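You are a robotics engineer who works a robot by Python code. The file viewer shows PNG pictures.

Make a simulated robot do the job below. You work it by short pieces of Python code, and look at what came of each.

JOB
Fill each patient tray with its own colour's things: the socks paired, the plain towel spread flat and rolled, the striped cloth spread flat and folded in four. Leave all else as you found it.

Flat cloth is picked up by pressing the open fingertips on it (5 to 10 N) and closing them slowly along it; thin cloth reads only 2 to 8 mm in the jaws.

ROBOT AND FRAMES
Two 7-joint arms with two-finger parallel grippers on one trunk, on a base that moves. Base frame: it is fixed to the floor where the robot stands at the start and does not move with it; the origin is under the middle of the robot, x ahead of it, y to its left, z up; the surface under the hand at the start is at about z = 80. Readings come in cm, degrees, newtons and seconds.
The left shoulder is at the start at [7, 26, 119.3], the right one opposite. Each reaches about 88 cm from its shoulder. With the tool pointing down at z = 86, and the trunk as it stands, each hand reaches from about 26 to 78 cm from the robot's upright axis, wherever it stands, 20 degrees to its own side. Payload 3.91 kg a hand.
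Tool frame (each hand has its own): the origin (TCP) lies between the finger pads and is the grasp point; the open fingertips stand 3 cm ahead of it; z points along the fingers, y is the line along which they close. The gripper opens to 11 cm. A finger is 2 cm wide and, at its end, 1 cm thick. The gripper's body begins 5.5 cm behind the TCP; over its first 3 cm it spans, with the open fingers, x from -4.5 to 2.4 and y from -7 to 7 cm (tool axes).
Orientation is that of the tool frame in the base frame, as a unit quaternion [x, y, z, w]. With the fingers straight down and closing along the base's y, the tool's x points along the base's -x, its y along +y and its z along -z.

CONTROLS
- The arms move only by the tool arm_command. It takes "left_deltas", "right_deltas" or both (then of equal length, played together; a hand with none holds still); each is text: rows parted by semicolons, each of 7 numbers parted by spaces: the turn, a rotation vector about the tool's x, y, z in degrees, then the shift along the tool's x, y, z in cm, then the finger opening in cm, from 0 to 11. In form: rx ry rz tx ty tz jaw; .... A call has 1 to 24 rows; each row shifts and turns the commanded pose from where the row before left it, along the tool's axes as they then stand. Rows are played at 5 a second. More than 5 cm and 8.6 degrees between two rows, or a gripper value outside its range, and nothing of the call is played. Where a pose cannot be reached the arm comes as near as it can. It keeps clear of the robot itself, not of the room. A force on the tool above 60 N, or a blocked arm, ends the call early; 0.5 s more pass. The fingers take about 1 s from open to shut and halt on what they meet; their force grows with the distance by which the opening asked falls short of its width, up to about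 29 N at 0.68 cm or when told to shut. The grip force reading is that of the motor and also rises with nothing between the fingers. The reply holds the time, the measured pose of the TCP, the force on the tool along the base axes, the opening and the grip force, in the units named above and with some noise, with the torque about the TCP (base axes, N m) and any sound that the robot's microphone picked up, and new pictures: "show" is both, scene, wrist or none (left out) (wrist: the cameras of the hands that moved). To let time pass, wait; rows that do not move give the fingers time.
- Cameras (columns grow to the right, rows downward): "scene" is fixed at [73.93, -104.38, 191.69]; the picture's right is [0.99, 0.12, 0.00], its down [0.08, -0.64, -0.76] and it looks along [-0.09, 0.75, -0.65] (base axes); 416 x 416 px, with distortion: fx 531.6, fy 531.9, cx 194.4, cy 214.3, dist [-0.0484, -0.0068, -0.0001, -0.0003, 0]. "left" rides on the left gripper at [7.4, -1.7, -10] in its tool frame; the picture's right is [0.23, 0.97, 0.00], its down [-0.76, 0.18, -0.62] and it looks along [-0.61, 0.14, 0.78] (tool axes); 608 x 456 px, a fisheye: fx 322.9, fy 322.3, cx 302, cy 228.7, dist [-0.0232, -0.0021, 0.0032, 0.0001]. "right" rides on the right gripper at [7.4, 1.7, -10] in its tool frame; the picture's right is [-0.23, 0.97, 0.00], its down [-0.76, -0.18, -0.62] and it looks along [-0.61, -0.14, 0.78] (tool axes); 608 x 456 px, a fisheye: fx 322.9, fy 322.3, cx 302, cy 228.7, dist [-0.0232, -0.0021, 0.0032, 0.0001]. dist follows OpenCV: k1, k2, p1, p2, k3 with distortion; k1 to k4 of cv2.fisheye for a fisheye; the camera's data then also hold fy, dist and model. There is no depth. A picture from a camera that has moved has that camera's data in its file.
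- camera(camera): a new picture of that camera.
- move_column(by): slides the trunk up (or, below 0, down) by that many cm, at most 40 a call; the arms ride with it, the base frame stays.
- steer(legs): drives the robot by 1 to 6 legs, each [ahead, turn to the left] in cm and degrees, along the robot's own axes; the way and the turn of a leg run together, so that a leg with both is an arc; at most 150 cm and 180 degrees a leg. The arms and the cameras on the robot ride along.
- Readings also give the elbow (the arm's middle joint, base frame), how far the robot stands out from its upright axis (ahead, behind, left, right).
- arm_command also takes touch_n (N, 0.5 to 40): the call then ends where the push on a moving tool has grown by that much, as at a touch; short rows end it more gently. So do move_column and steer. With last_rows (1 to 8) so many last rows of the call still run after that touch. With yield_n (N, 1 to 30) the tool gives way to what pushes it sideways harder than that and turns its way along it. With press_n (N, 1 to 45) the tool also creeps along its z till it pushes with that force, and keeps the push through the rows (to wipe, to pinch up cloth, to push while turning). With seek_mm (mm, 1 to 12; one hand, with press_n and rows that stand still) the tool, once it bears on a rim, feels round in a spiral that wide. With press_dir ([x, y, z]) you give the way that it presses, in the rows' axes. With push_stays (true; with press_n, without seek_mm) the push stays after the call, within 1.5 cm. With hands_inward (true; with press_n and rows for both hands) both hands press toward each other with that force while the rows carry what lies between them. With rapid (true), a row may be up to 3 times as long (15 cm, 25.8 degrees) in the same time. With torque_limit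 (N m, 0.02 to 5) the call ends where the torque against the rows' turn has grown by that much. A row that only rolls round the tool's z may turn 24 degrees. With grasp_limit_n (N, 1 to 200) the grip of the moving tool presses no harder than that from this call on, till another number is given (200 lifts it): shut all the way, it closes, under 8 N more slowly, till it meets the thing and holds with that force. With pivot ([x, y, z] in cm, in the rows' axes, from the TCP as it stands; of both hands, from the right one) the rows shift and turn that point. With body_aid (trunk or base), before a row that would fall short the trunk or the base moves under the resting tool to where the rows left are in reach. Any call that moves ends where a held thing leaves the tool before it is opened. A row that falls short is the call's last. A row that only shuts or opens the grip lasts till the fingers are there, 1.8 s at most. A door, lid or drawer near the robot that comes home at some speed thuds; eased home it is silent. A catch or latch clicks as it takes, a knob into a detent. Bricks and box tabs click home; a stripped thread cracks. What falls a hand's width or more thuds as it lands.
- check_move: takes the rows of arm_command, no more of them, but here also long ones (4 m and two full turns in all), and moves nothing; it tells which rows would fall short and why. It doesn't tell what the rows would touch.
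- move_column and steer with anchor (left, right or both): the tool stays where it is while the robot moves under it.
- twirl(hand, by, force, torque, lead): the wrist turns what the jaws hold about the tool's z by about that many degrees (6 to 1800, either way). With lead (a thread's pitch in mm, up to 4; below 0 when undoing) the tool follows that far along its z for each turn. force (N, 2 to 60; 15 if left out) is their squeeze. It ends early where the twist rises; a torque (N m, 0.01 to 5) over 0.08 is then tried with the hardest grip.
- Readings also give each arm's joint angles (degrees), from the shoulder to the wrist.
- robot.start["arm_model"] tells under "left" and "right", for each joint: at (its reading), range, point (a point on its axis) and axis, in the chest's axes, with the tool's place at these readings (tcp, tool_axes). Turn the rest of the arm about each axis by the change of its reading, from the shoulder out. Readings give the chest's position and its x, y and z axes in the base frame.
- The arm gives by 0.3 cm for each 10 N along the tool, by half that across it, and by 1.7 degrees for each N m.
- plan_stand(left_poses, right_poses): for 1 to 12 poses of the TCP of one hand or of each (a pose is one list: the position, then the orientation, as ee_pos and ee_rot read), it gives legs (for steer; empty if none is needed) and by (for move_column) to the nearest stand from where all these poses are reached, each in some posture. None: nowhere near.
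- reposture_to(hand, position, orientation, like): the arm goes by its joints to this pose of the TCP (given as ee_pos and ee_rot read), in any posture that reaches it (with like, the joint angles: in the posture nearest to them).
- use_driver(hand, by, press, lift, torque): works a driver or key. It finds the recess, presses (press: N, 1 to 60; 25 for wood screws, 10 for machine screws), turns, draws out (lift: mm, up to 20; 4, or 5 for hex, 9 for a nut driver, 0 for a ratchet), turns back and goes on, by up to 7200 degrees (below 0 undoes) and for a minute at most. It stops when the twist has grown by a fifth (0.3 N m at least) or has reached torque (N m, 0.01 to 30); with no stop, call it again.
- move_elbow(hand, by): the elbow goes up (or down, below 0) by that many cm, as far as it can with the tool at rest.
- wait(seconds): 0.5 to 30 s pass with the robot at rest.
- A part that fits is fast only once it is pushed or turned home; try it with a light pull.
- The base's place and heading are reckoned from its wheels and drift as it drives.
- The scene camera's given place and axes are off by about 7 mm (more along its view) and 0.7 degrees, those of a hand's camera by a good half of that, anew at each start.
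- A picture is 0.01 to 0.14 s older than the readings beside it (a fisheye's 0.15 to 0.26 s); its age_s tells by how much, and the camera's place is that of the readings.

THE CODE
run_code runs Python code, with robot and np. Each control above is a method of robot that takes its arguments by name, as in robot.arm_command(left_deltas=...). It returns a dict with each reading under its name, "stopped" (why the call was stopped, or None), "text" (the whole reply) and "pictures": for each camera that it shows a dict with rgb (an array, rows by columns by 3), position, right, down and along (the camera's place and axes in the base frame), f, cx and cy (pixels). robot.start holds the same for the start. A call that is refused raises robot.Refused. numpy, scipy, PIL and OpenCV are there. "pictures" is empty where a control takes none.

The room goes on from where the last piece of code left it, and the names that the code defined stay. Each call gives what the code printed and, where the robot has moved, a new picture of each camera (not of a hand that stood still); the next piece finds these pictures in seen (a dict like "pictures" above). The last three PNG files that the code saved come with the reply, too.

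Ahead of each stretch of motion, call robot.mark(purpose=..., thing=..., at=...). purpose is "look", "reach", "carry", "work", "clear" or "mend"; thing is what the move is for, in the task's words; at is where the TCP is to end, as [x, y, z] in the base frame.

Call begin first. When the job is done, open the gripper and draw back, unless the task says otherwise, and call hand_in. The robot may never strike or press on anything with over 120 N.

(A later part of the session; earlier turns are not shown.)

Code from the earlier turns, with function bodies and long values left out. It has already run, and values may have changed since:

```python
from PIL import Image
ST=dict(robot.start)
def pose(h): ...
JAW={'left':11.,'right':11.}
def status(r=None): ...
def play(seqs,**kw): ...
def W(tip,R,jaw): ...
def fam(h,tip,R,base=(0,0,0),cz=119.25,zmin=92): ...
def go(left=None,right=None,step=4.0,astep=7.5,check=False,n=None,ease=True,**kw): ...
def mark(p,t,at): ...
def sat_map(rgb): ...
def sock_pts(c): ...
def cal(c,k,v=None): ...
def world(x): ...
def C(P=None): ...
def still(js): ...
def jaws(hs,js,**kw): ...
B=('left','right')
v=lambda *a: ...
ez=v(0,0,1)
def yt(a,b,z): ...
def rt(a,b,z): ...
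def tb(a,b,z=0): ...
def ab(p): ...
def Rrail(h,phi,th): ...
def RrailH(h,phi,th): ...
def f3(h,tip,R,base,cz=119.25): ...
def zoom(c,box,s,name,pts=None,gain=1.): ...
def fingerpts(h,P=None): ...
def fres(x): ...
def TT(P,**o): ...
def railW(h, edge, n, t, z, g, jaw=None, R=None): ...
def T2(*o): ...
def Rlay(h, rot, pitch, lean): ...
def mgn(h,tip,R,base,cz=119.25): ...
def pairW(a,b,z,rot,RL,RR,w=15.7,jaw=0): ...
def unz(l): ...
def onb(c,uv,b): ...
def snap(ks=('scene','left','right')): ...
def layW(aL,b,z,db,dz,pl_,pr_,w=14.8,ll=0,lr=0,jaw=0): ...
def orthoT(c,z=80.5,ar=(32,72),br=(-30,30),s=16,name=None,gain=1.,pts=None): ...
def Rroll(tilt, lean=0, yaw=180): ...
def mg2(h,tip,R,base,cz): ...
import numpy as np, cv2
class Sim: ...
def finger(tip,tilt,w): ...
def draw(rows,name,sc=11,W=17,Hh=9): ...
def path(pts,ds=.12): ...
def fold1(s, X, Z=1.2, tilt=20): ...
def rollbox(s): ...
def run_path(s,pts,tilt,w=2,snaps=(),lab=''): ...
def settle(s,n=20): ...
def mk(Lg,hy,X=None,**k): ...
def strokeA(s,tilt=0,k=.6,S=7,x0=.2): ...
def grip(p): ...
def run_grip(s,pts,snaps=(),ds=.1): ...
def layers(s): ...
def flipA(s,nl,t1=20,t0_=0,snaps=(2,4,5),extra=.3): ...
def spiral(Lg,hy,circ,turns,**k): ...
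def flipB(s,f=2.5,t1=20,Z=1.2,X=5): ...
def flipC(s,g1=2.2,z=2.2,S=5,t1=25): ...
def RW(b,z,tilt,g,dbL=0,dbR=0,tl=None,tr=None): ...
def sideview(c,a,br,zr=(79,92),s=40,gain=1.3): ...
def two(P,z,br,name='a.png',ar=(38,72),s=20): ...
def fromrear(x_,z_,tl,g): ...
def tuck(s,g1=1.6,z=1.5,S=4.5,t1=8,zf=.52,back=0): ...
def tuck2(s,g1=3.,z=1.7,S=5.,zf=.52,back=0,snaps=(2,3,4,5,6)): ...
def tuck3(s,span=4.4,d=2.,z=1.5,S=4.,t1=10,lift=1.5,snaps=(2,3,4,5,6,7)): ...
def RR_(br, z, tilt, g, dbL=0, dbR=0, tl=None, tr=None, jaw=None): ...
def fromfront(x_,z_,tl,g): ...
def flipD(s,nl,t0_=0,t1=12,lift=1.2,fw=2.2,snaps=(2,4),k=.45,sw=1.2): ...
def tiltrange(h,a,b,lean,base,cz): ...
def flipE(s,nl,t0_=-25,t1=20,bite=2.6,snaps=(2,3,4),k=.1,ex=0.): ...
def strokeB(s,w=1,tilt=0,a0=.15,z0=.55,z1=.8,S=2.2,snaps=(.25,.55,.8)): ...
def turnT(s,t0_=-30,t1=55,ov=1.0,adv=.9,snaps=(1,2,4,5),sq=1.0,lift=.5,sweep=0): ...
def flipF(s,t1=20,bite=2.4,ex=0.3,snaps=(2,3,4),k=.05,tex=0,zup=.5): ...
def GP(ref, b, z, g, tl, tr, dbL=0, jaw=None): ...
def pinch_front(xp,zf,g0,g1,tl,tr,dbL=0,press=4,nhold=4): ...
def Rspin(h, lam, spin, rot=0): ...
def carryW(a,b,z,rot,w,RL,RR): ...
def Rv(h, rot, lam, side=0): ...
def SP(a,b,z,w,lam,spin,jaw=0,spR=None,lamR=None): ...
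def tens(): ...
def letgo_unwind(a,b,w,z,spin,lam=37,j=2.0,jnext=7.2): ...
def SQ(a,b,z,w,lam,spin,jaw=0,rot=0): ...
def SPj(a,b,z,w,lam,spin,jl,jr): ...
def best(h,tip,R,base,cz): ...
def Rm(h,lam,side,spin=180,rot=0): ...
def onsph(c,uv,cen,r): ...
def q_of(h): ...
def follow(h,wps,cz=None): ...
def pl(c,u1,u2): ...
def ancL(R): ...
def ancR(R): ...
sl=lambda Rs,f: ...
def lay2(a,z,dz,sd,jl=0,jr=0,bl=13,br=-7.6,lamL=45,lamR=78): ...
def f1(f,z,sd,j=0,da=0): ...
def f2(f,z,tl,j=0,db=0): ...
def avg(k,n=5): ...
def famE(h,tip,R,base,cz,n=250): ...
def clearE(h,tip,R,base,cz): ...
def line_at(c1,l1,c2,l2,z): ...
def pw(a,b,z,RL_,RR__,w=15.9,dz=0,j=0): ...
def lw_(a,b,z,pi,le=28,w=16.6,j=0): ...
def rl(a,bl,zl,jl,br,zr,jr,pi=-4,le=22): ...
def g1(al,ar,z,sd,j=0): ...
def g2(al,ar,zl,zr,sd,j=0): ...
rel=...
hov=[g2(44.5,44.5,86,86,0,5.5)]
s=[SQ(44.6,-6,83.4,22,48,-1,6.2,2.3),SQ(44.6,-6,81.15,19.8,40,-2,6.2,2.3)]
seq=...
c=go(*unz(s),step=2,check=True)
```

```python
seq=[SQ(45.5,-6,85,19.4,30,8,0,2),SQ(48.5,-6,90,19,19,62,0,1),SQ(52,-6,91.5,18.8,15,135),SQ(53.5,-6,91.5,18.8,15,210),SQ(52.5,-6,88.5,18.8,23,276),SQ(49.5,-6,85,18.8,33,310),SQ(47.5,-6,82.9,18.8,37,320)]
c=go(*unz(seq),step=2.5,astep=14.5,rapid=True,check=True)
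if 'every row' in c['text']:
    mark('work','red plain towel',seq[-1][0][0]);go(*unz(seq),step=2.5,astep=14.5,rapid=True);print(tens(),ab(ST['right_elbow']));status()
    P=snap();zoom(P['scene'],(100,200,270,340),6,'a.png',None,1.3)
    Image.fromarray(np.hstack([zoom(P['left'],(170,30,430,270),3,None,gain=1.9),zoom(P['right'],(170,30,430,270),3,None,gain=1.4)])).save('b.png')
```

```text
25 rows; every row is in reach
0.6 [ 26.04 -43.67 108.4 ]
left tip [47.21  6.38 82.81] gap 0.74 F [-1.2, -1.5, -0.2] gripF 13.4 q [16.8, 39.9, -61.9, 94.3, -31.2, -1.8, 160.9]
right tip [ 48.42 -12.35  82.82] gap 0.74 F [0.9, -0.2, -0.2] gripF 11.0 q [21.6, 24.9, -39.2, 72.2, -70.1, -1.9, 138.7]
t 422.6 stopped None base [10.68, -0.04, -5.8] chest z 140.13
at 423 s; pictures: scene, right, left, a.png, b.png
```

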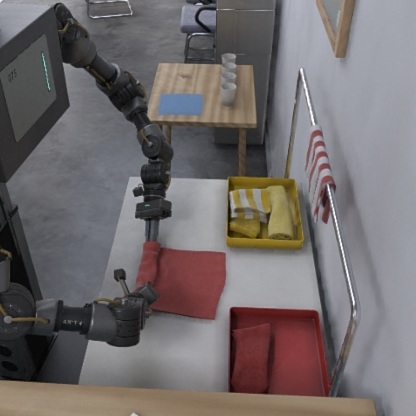

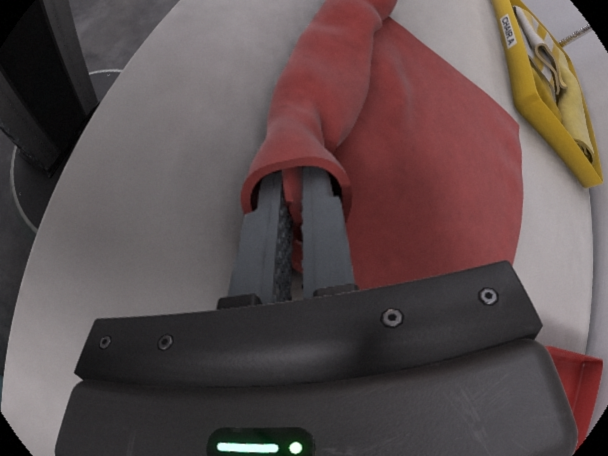

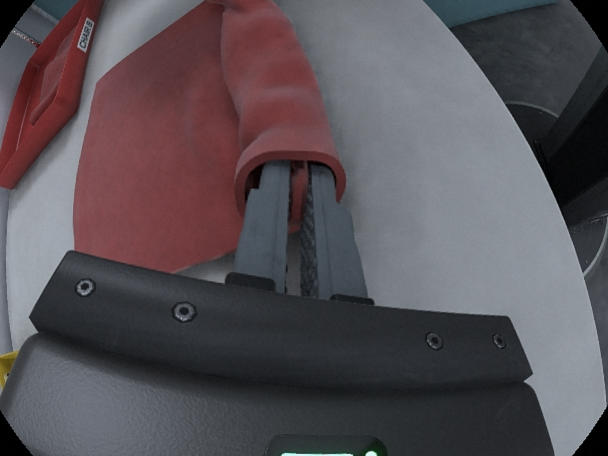

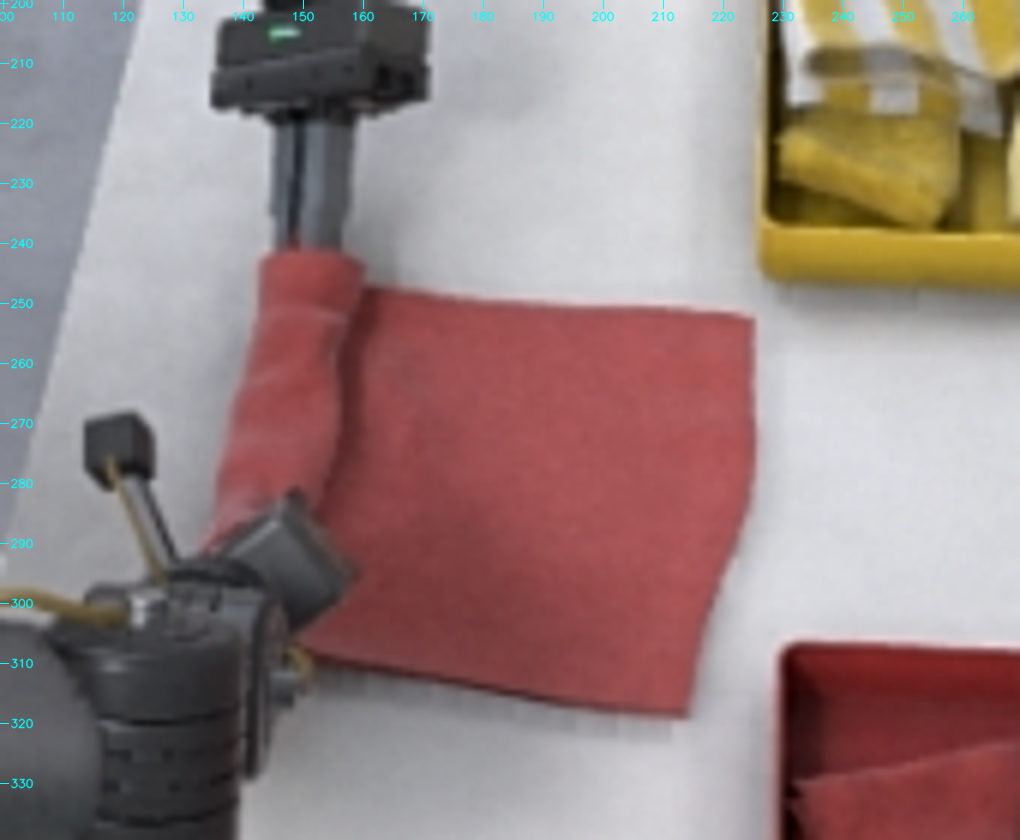

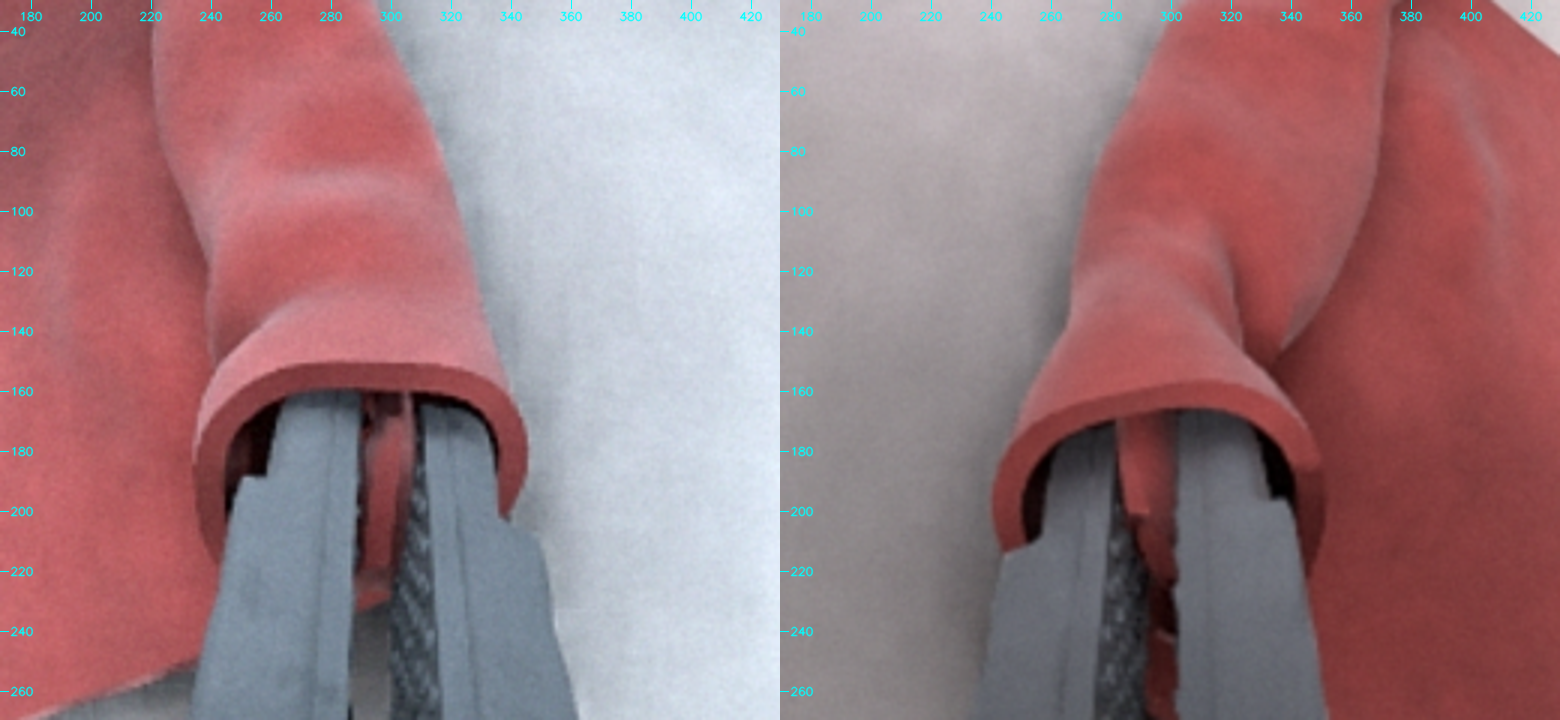

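```python
def letgo(a,b,w,z,spin,j,lam=37,rot=0):
    s1=[SQ(a+.3,b,z-.4,w+.4,lam,spin,j*.8,rot),SQ(a+.4,b,z-.4,w+1.4,lam,spin,j,rot),SQ(a+.4,b,z+.1,w+6,lam,spin,j,rot),SQ(a+.4,b,z+2.3,w+10,lam,spin-8,j,rot)]
    c=go(*unz(s1),step=1.3,check=True)
    if 'every row' in c['text']:
        mark('clear','red plain towel',s1[-1][0][0]);go(*unz(s1),n=8,ease=False);status();print(ab(ST['right_elbow']))
letgo(47.5,-6,18.8,82.9,320,2.2)
P=snap();two(P,81.3,(-24,12),'a.png',ar=(38,72),s=17)
```

```text
7 rows; every row is in reach
left tip [47.17 11.48 85.22] gap 2.18 F [-1.4, -1.6, -0.4] gripF 0.1 q [17.0, 48.2, -62.3, 99.5, -30.0, 2.0, 155.6]
right tip [ 48.99 -17.23  85.27] gap 2.24 F [0.8, 0.1, -0.3] gripF 0.0 q [24.1, 32.3, -42.3, 76.2, -69.5, 5.0, 133.9]
t 424.6 stopped None base [10.68, -0.04, -5.8] chest z 140.09
[ 25.76 -47.96 110.8 ]
at 425 s; pictures: scene, right, left, a.png
```

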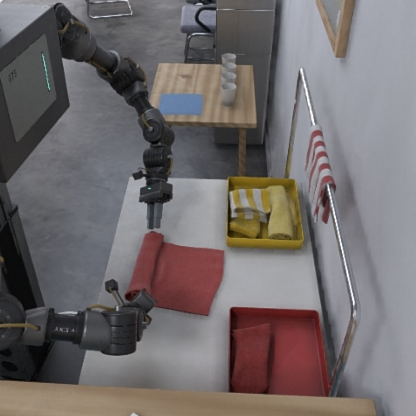

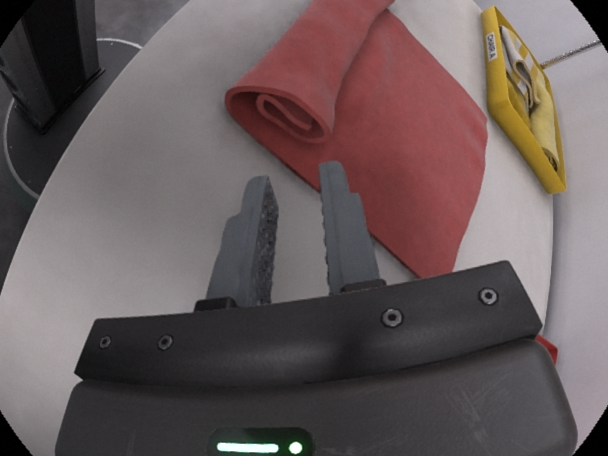

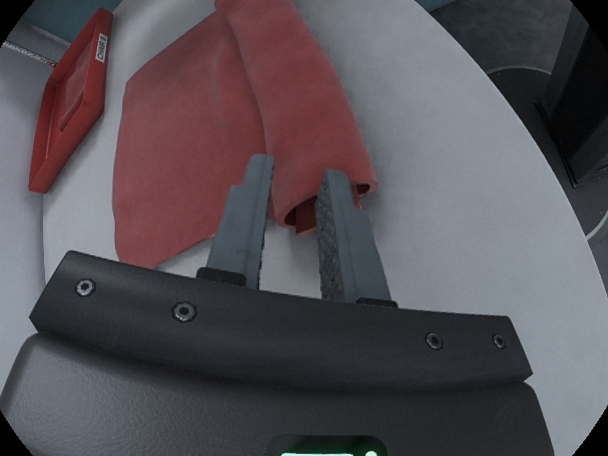

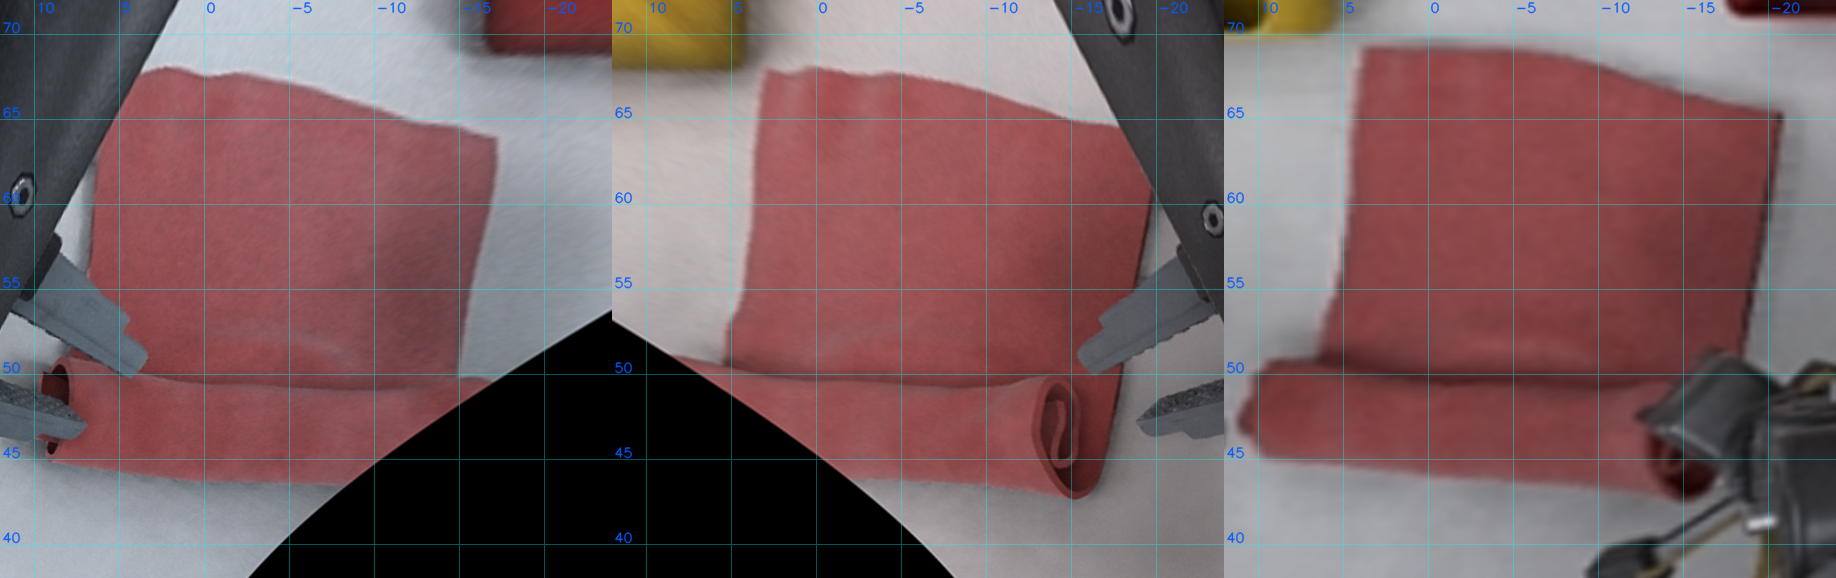

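```python
def unwind(a0,b0,a,b,rot,j,w=29):
    s2=[SQ(a0,b0,87,w,38,215,3.2),SQ((a0+a)/2,(b0+b)/2,87,w,37,120,5.2,rot/2),SQ(a,b,86.5,w,34,55,j-1,rot),SQ(a,b,84.6,w-2,30,-2,j,rot)]
    c=go(*unz(s2),astep=14,rapid=True,check=True)
    if 'every row' in c['text']:
        mark('reach','red plain towel',s2[-1][0][0]);go(*unz(s2),astep=21,rapid=True);status();print(ab(ST['right_elbow']))
        return True
if unwind(47.8,-5,47.05,-3.1,-4,8.2,w=31):
    P=snap();two(P,81.3,(-24,14),'a.png',ar=(38,72),s=16)
    Image.fromarray(np.hstack([zoom(P['left'],(170,30,430,270),3,None,gain=1.9),zoom(P['right'],(170,30,430,270),3,None,gain=1.4)])).save('b.png')
```

```text
24 rows; every row is in reach
left tip [47.28 14.38 84.63] gap 8.29 F [-1.2, -1.9, -0.3] gripF 0.1 q [41.4, 51.1, -106.5, 91.6, -0.5, 22.1, -150.0]
right tip [ 47.14 -14.59  84.59] gap 8.03 F [0.6, 0.0, 0.1] gripF 0.1 q [42.4, 40.8, -95.4, 83.9, -20.7, 24.7, -156.1]
t 429.1 stopped None base [10.68, -0.04, -5.8] chest z 140.02
[ 29.87 -52.64 117.2 ]
at 429 s; pictures: scene, right, left, a.png, b.png
```

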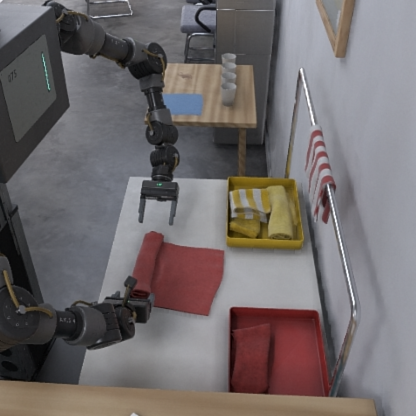

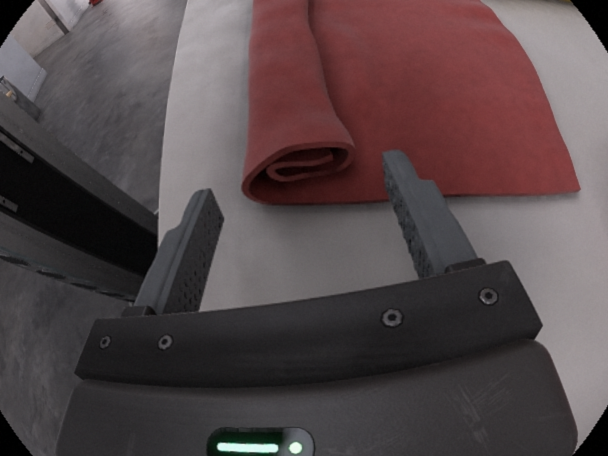

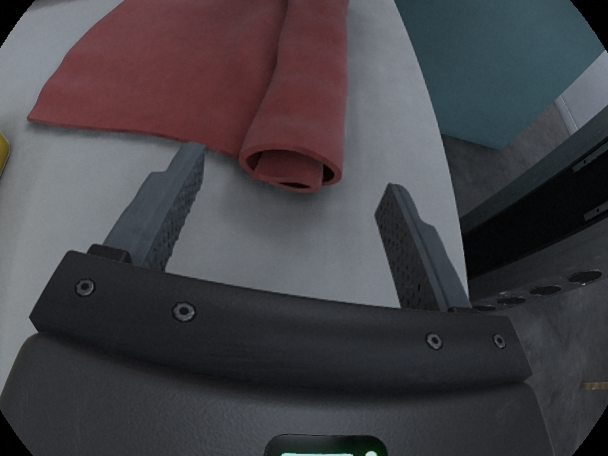

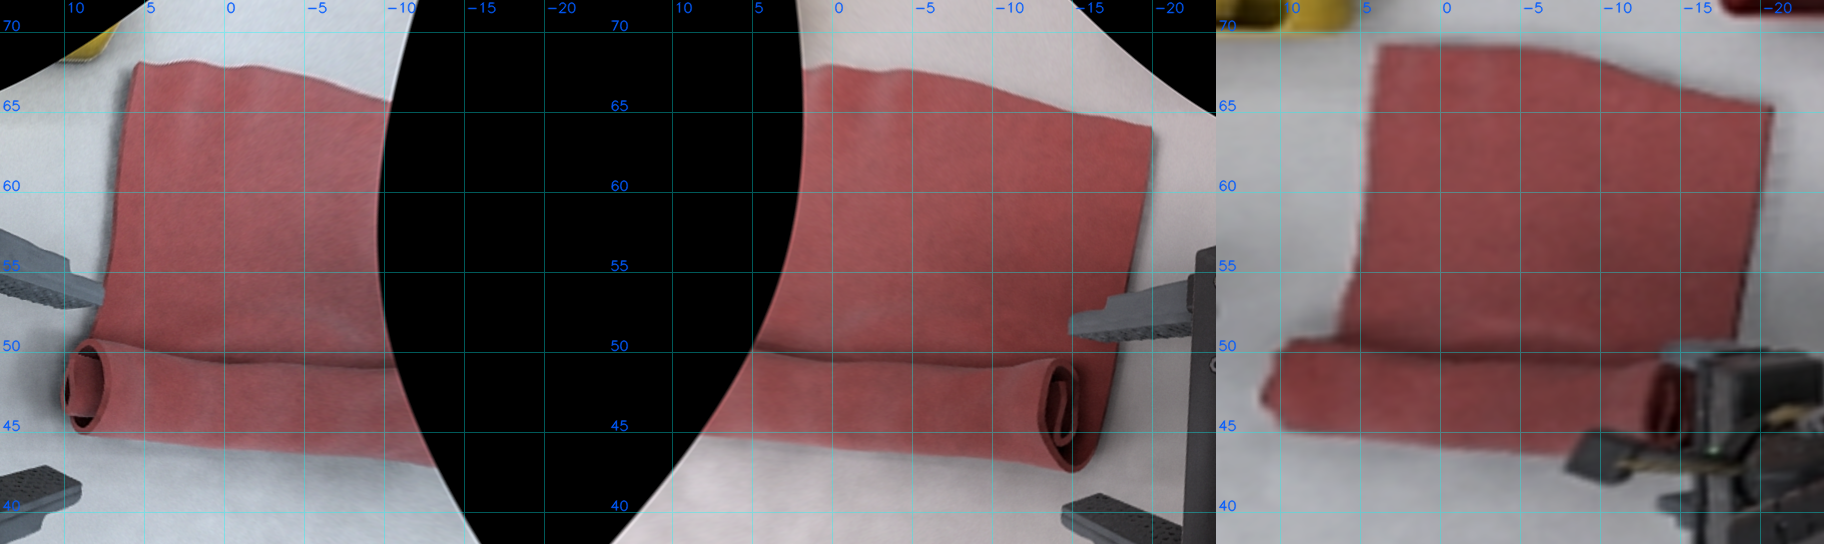

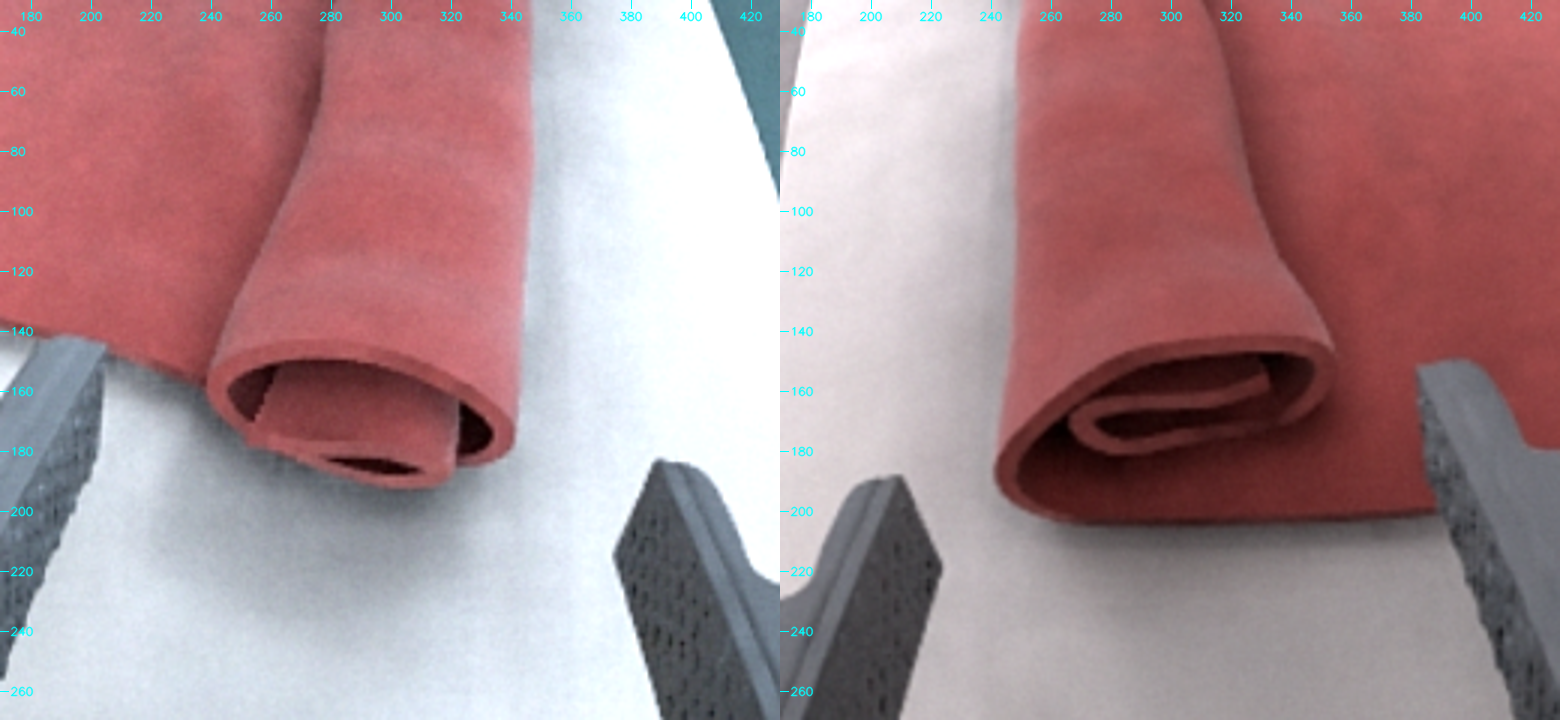

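```python
s=[SQ(46.95,-3,82.6,23,30,-3,8.2,-5),SQ(46.95,-3,81.45,19.3,30,-3,8.2,-5)]
c=go(*unz(s),step=2,check=True)
if 'every row' in c['text']:
    mark('reach','red plain towel',s[-1][0][0]);go(*unz(s),step=2);status()
    mark('work','red plain towel',s[-1][0][0]);jaws(B,[0,0]);status();print(ab(ST['right_elbow']))
    P=snap();two(P,81.3,(-24,14),'a.png',ar=(38,72),s=16)
    Image.fromarray(np.hstack([zoom(P['left'],(170,30,430,270),3,None,gain=1.9),zoom(P['right'],(170,30,430,270),3,None,gain=1.4)])).save('b.png')
```

```text
4 rows; every row is in reach
left tip [47.2   9.72 81.45] gap 8.29 F [-1.5, -2.0, -0.2] gripF 0.1 q [39.1, 43.1, -105.9, 85.4, 0.2, 20.6, -150.5]
right tip [46.82 -9.62 81.45] gap 8.03 F [0.5, -0.3, 0.1] gripF 0.1 q [38.9, 33.7, -95.5, 78.8, -17.5, 21.9, -157.6]
t 430.4 stopped None base [10.68, -0.04, -5.8] chest z 140.03
left tip [47.18  9.74 81.48] gap 1.65 F [-1.5, -2.0, 0.3] gripF 10.0 q [39.3, 43.2, -106.0, 85.7, -0.2, 20.2, -150.3]
right tip [46.82 -9.58 81.45] gap 1.43 F [0.4, 0.2, 0.4] gripF 10.1 q [38.7, 33.8, -95.3, 78.9, -17.3, 21.8, -157.3]
t 434.8 stopped None base [10.68, -0.04, -5.8] chest z 140.02
[ 30.62 -48.78 114.  ]
at 435 s; pictures: scene, right, left, a.png, b.png
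```

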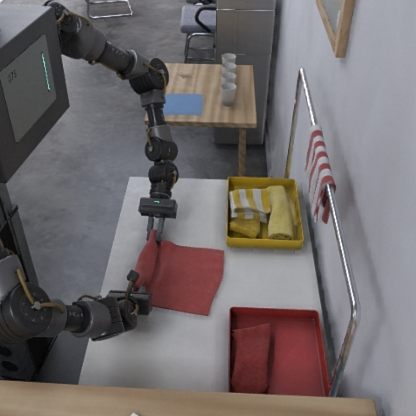

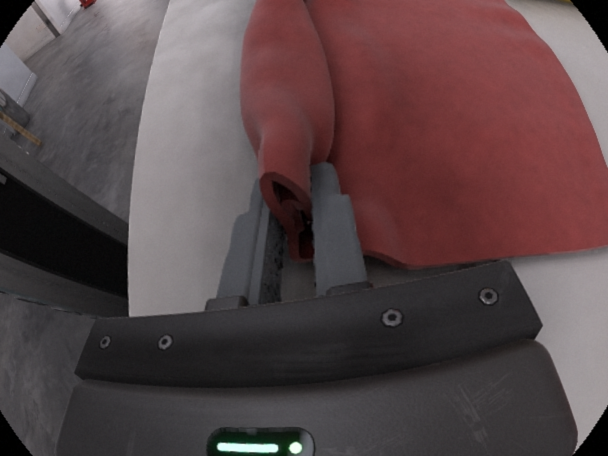

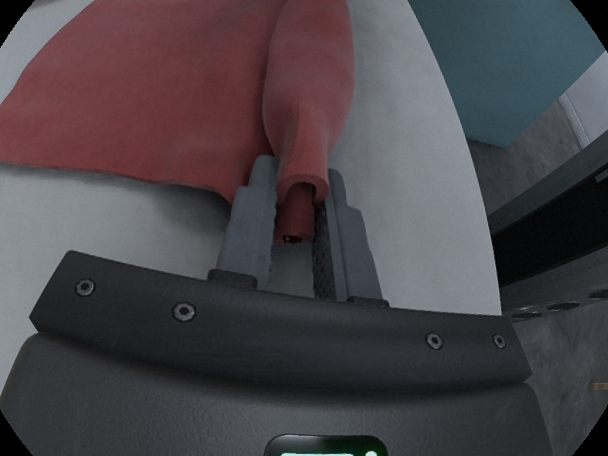

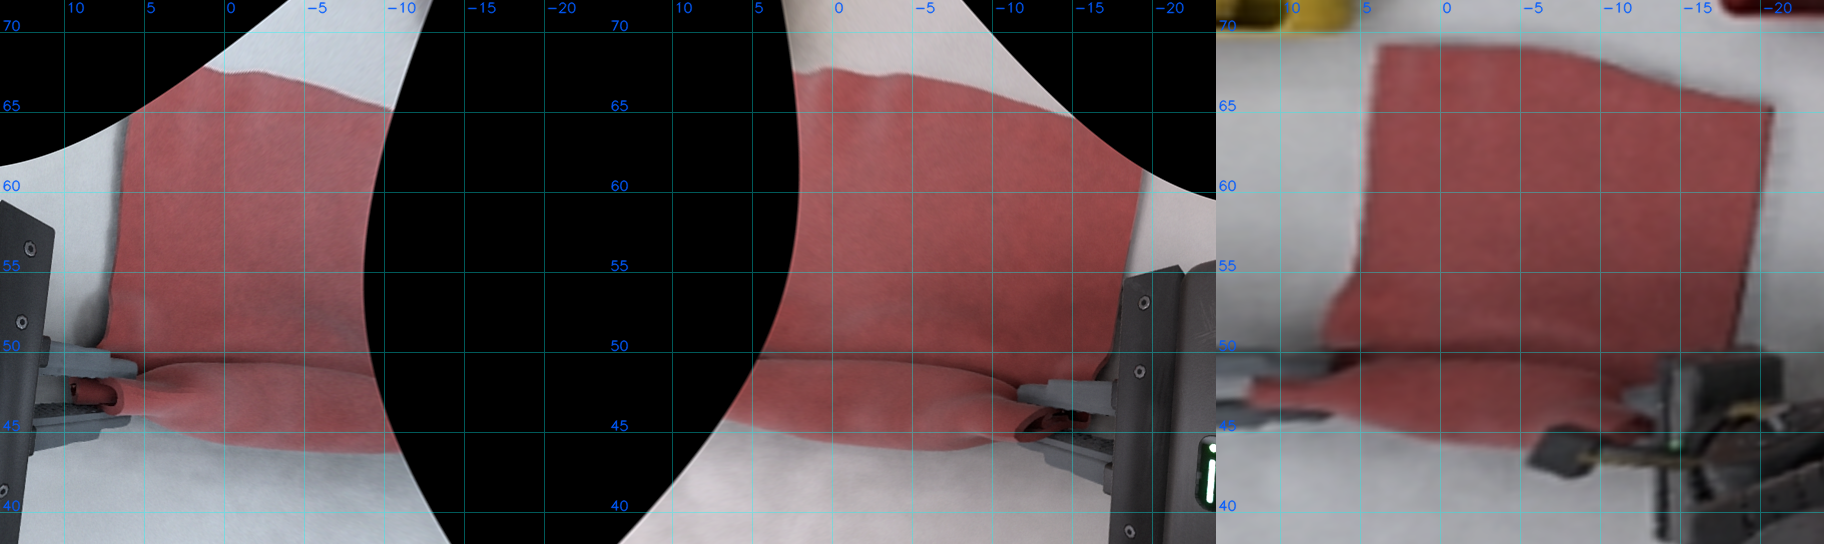

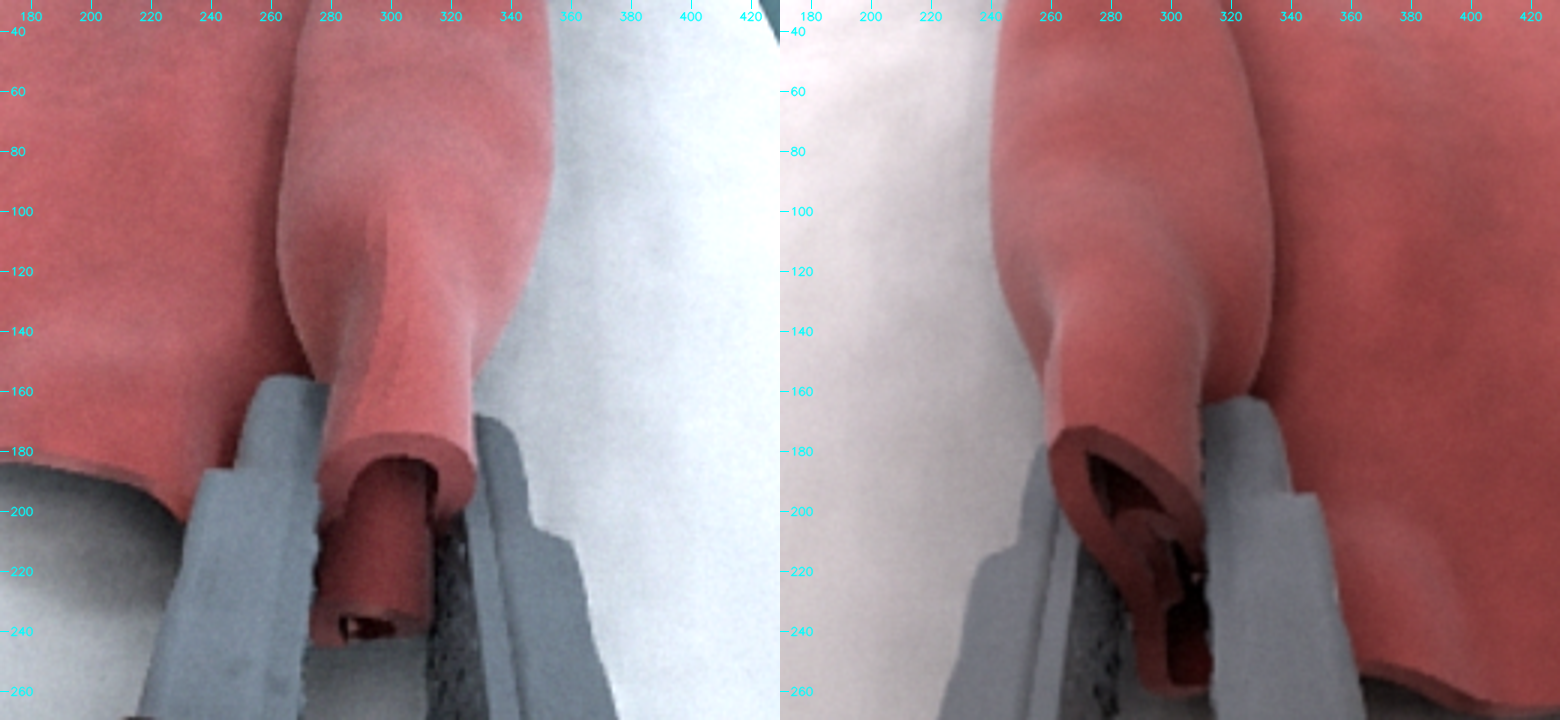

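```python
def SQz(a,b,z,w,lam,spin,rot,dz=0):
    l,r=SQ(a,b,z,w,lam,spin,0,rot);return (l[0]-ez*dz,l[1],0),(r[0]+ez*dz,r[1],0)
seq=[SQz(47.5,-5,84.5,19.2,26,8,-6),SQz(50,-7,89.5,19,18,62,-8,.5),SQz(53,-7.8,90.8,18.9,15,135,-8,.7),SQz(55,-7.8,90.8,18.9,15,210,-8,.7),SQz(54.5,-7.5,88.3,18.9,23,278,-6,.4),SQz(52,-7,85,18.9,33,313,-3),SQz(50,-6.6,83.0,18.9,37,324,-2)]
follow('right',unz(seq)[1])
c=go(*unz(seq),step=2.5,astep=14.5,rapid=True,check=True)
if 'every row' in c['text']:
    mark('work','red plain towel',seq[-1][0][0]);go(*unz(seq),step=2.5,astep=15.5,rapid=True);print(tens(),ab(ST['right_elbow']));status()
    P=snap();zoom(P['scene'],(100,200,270,340),6,'a.png',None,1.3)
    Image.fromarray(np.hstack([zoom(P['left'],(170,30,430,270),3,None,gain=1.9),zoom(P['right'],(170,30,430,270),3,None,gain=1.4)])).save('b.png')
```

```text
right [  38   38  -91   82  -19   25 -147] mg 25 elbow [ 29. -51. 115.]
right [ 33  41 -75  84 -29  31 -95] mg 55 elbow [ 27. -52. 115.]
right [ 30  36 -59  76 -45  33 -31] mg 38 elbow [ 27. -50. 113.]
right [ 28  29 -44  68 -62  28  34] mg 21 elbow [ 28. -47. 111.]
right [ 26  24 -33  63 -74  13  94] mg 10 elbow [ 29. -44. 109.]
right [ 24  21 -30  64 -76  -2 128] mg 7 elbow [ 28. -42. 108.]
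right [ 21  20 -29  67 -76  -8 138] mg 8 elbow [ 27. -42. 107.]
25 rows; every row is in reach
1.2 [ 26.86 -43.32 108.5 ]
left tip [50.11  6.05 82.92] gap 1.1 F [-1.2, -2.1, -0.3] gripF 10.3 q [7.9, 27.1, -29.9, 86.0, -58.0, -8.3, 150.9]
right tip [ 50.58 -12.82  82.99] gap 1.14 F [0.4, 0.5, -0.3] gripF 9.4 q [22.7, 24.0, -37.4, 69.4, -69.9, -1.9, 141.8]
t 440.3 stopped None base [10.68, -0.04, -5.8] chest z 140.11
at 440 s; pictures: scene, right, left, a.png, b.png
```

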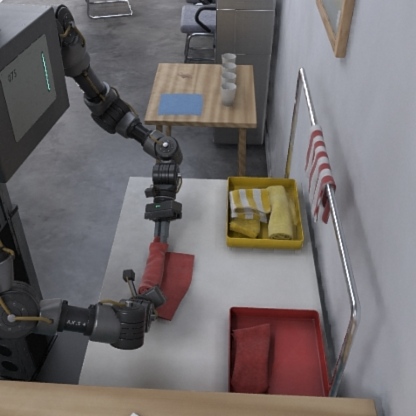

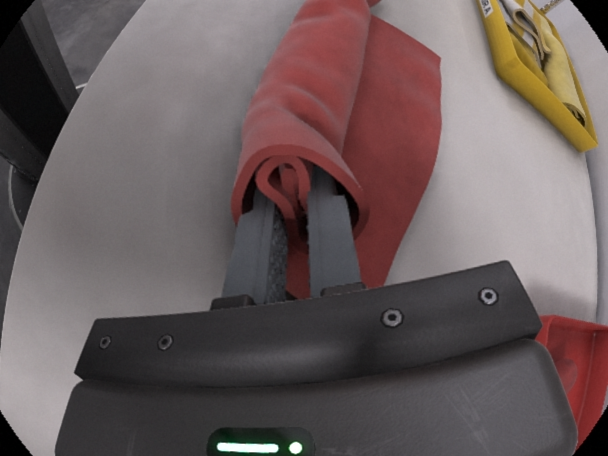

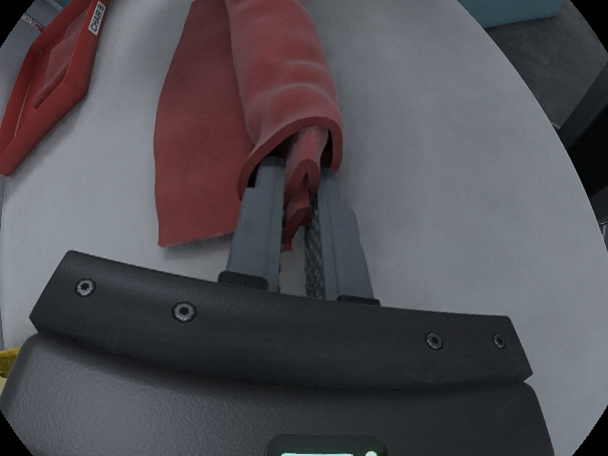

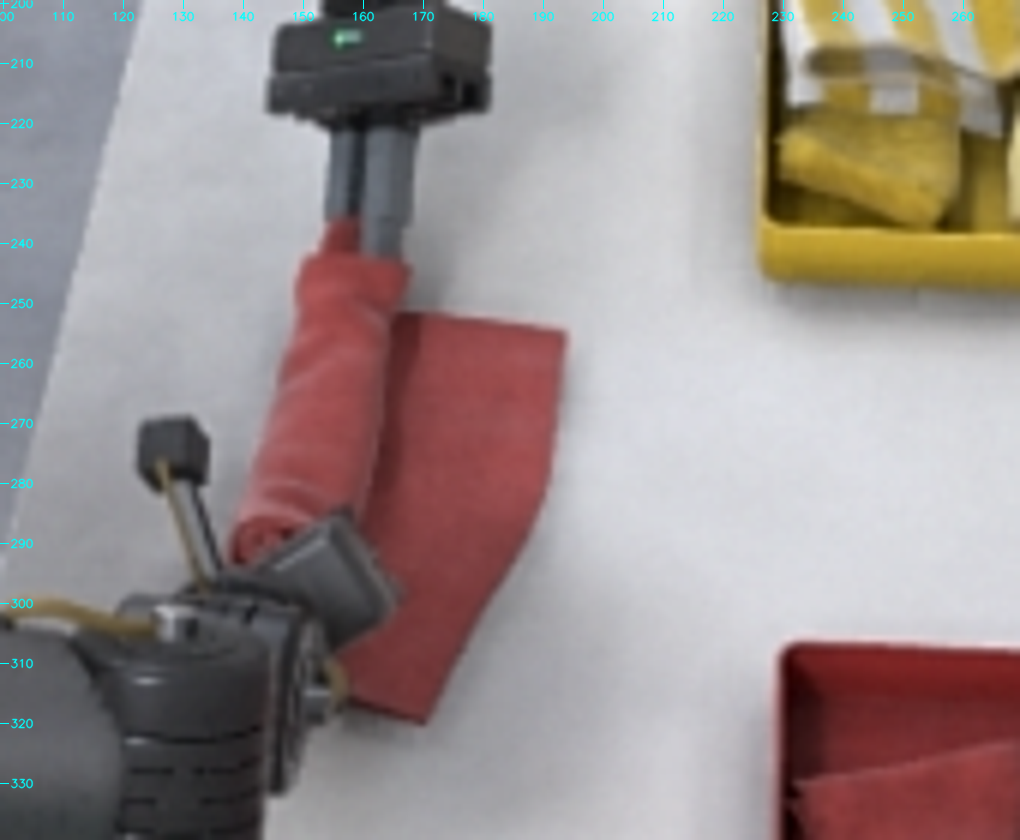

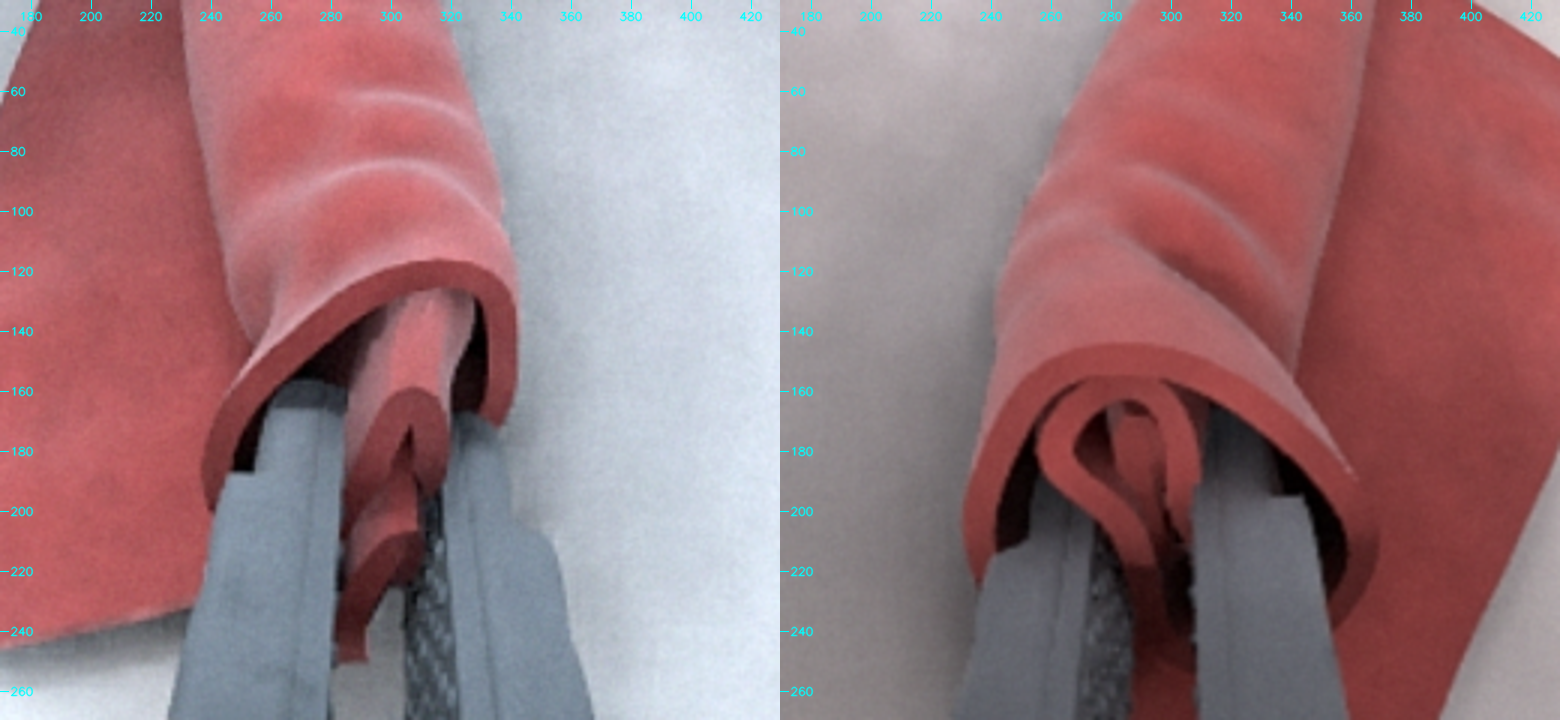

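```python
def letgo2(a,b,w,z,spin,j,rot,first,lam=37):
    def seqh(i):return [SQ(a+.3,b,z-.4,w+.4,lam,spin,j*.8,rot)[i],SQ(a+.4,b,z-.4,w+1.4,lam,spin,j,rot)[i],SQ(a+.4,b,z-.2,w+5,lam,spin,j,rot)[i],SQ(a+.4,b,z+.6,w+8.6,lam,spin,j,rot)[i],SQ(a+.4,b,z+2.3,w+11.5,lam,spin-6,j,rot)[i]]
    i=0 if first=='left' else 1;A_=seqh(i);B_=seqh(1-i);hold=SQ(a+.2,b,z-.3,w,lam,spin,0,rot)[1-i]
    A_=A_+[A_[-1]]*2;B_=[hold]*2+B_
    l,r=(A_,B_) if i==0 else(B_,A_)
    c=go(l,r,step=1.3,check=True)
    if 'every row' in c['text']:
        mark('clear','red plain towel',l[-1][0])
        # two rows a waypoint, evenly timed
        sq={}
        for h,w_ in(('left',l),('right',r)):
            p0,R0_=pose(h);prev=(p0,R0_,JAW[h]);o=[]
            for k,x in enumerate(w_):
                o+=[((prev[0]+x[0])/2,sl([prev[1],x[1]],.5),(prev[2]+x[2])/2 if prev[2]>0 else x[2]),x];prev=x
            sq[h]=o
        play(sq);status();print(ab(ST['right_elbow']))
letgo2(50,-6.6,18.9,83.0,324,2.6,-2,'right')
P=snap();two(P,81.6,(-26,12),'a.png',ar=(38,68),s=16)
```

```text
11 rows; every row is in reach
left tip [50.26 11.89 85.38] gap 2.63 F [-1.2, -2.1, -0.7] gripF 0.6 q [7.2, 34.6, -27.2, 90.3, -61.7, -3.3, 148.3]
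right tip [ 51.14 -18.5   85.31] gap 2.55 F [0.6, -0.1, 0.1] gripF 0.0 q [26.3, 31.3, -40.8, 70.8, -71.3, 5.7, 137.8]
t 443.7 stopped None base [10.68, -0.04, -5.8] chest z 140.16
[ 27.08 -47.65 111.3 ]
at 444 s; pictures: scene, right, left, a.png
```

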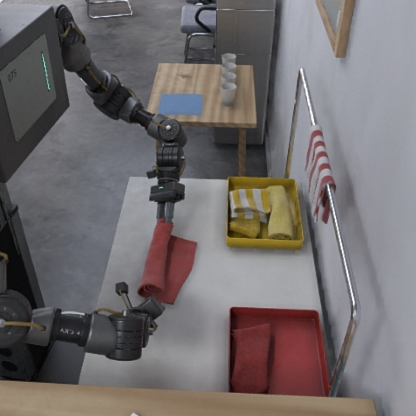

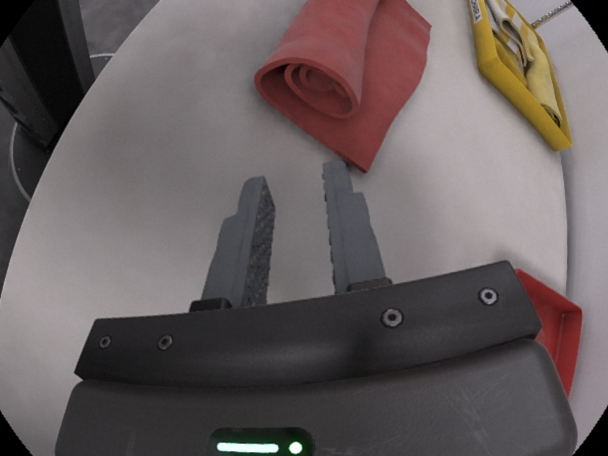

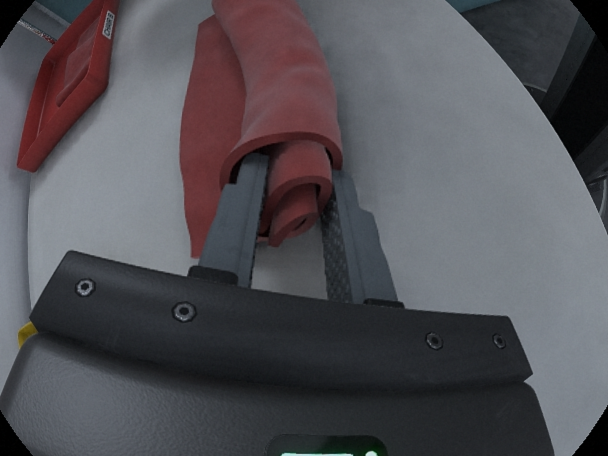

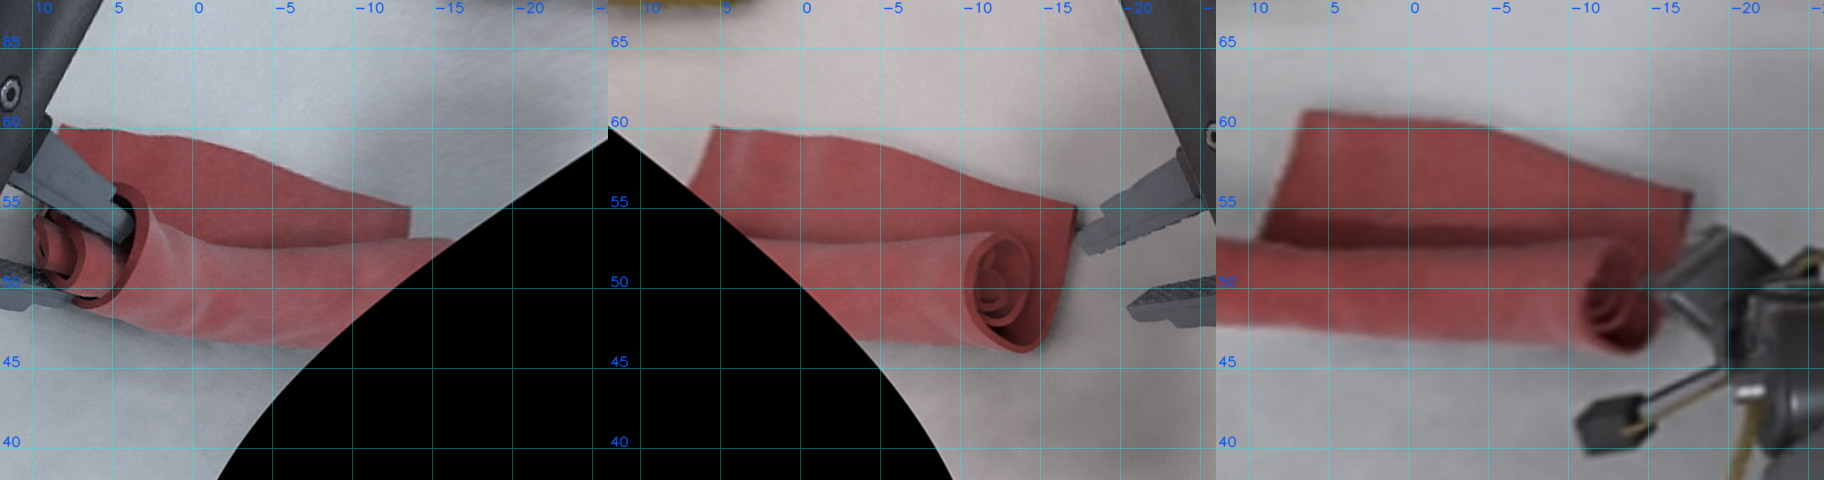

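```python
import inspect
status()
```

```text
left tip [50.26 11.89 85.38] gap 2.63 F [-1.2, -2.1, -0.7] gripF 0.6 q [7.2, 34.6, -27.2, 90.3, -61.7, -3.3, 148.3]
right tip [ 51.14 -18.5   85.31] gap 2.55 F [0.6, -0.1, 0.1] gripF 0.0 q [26.3, 31.3, -40.8, 70.8, -71.3, 5.7, 137.8]
t 443.7 stopped None base [10.68, -0.04, -5.8] chest z 140.16
at 444 s; pictures: none, as the robot has not moved
```

```python
P=snap()
from PIL import Image
for k in P: Image.fromarray(P[k]['rgb']).resize((P[k]['rgb'].shape[1]*2,P[k]['rgb'].shape[0]*2),Image.LANCZOS).save(f'{k}_now.png')
```

```text
at 444 s; pictures: scene_now.png, left_now.png, right_now.png
```

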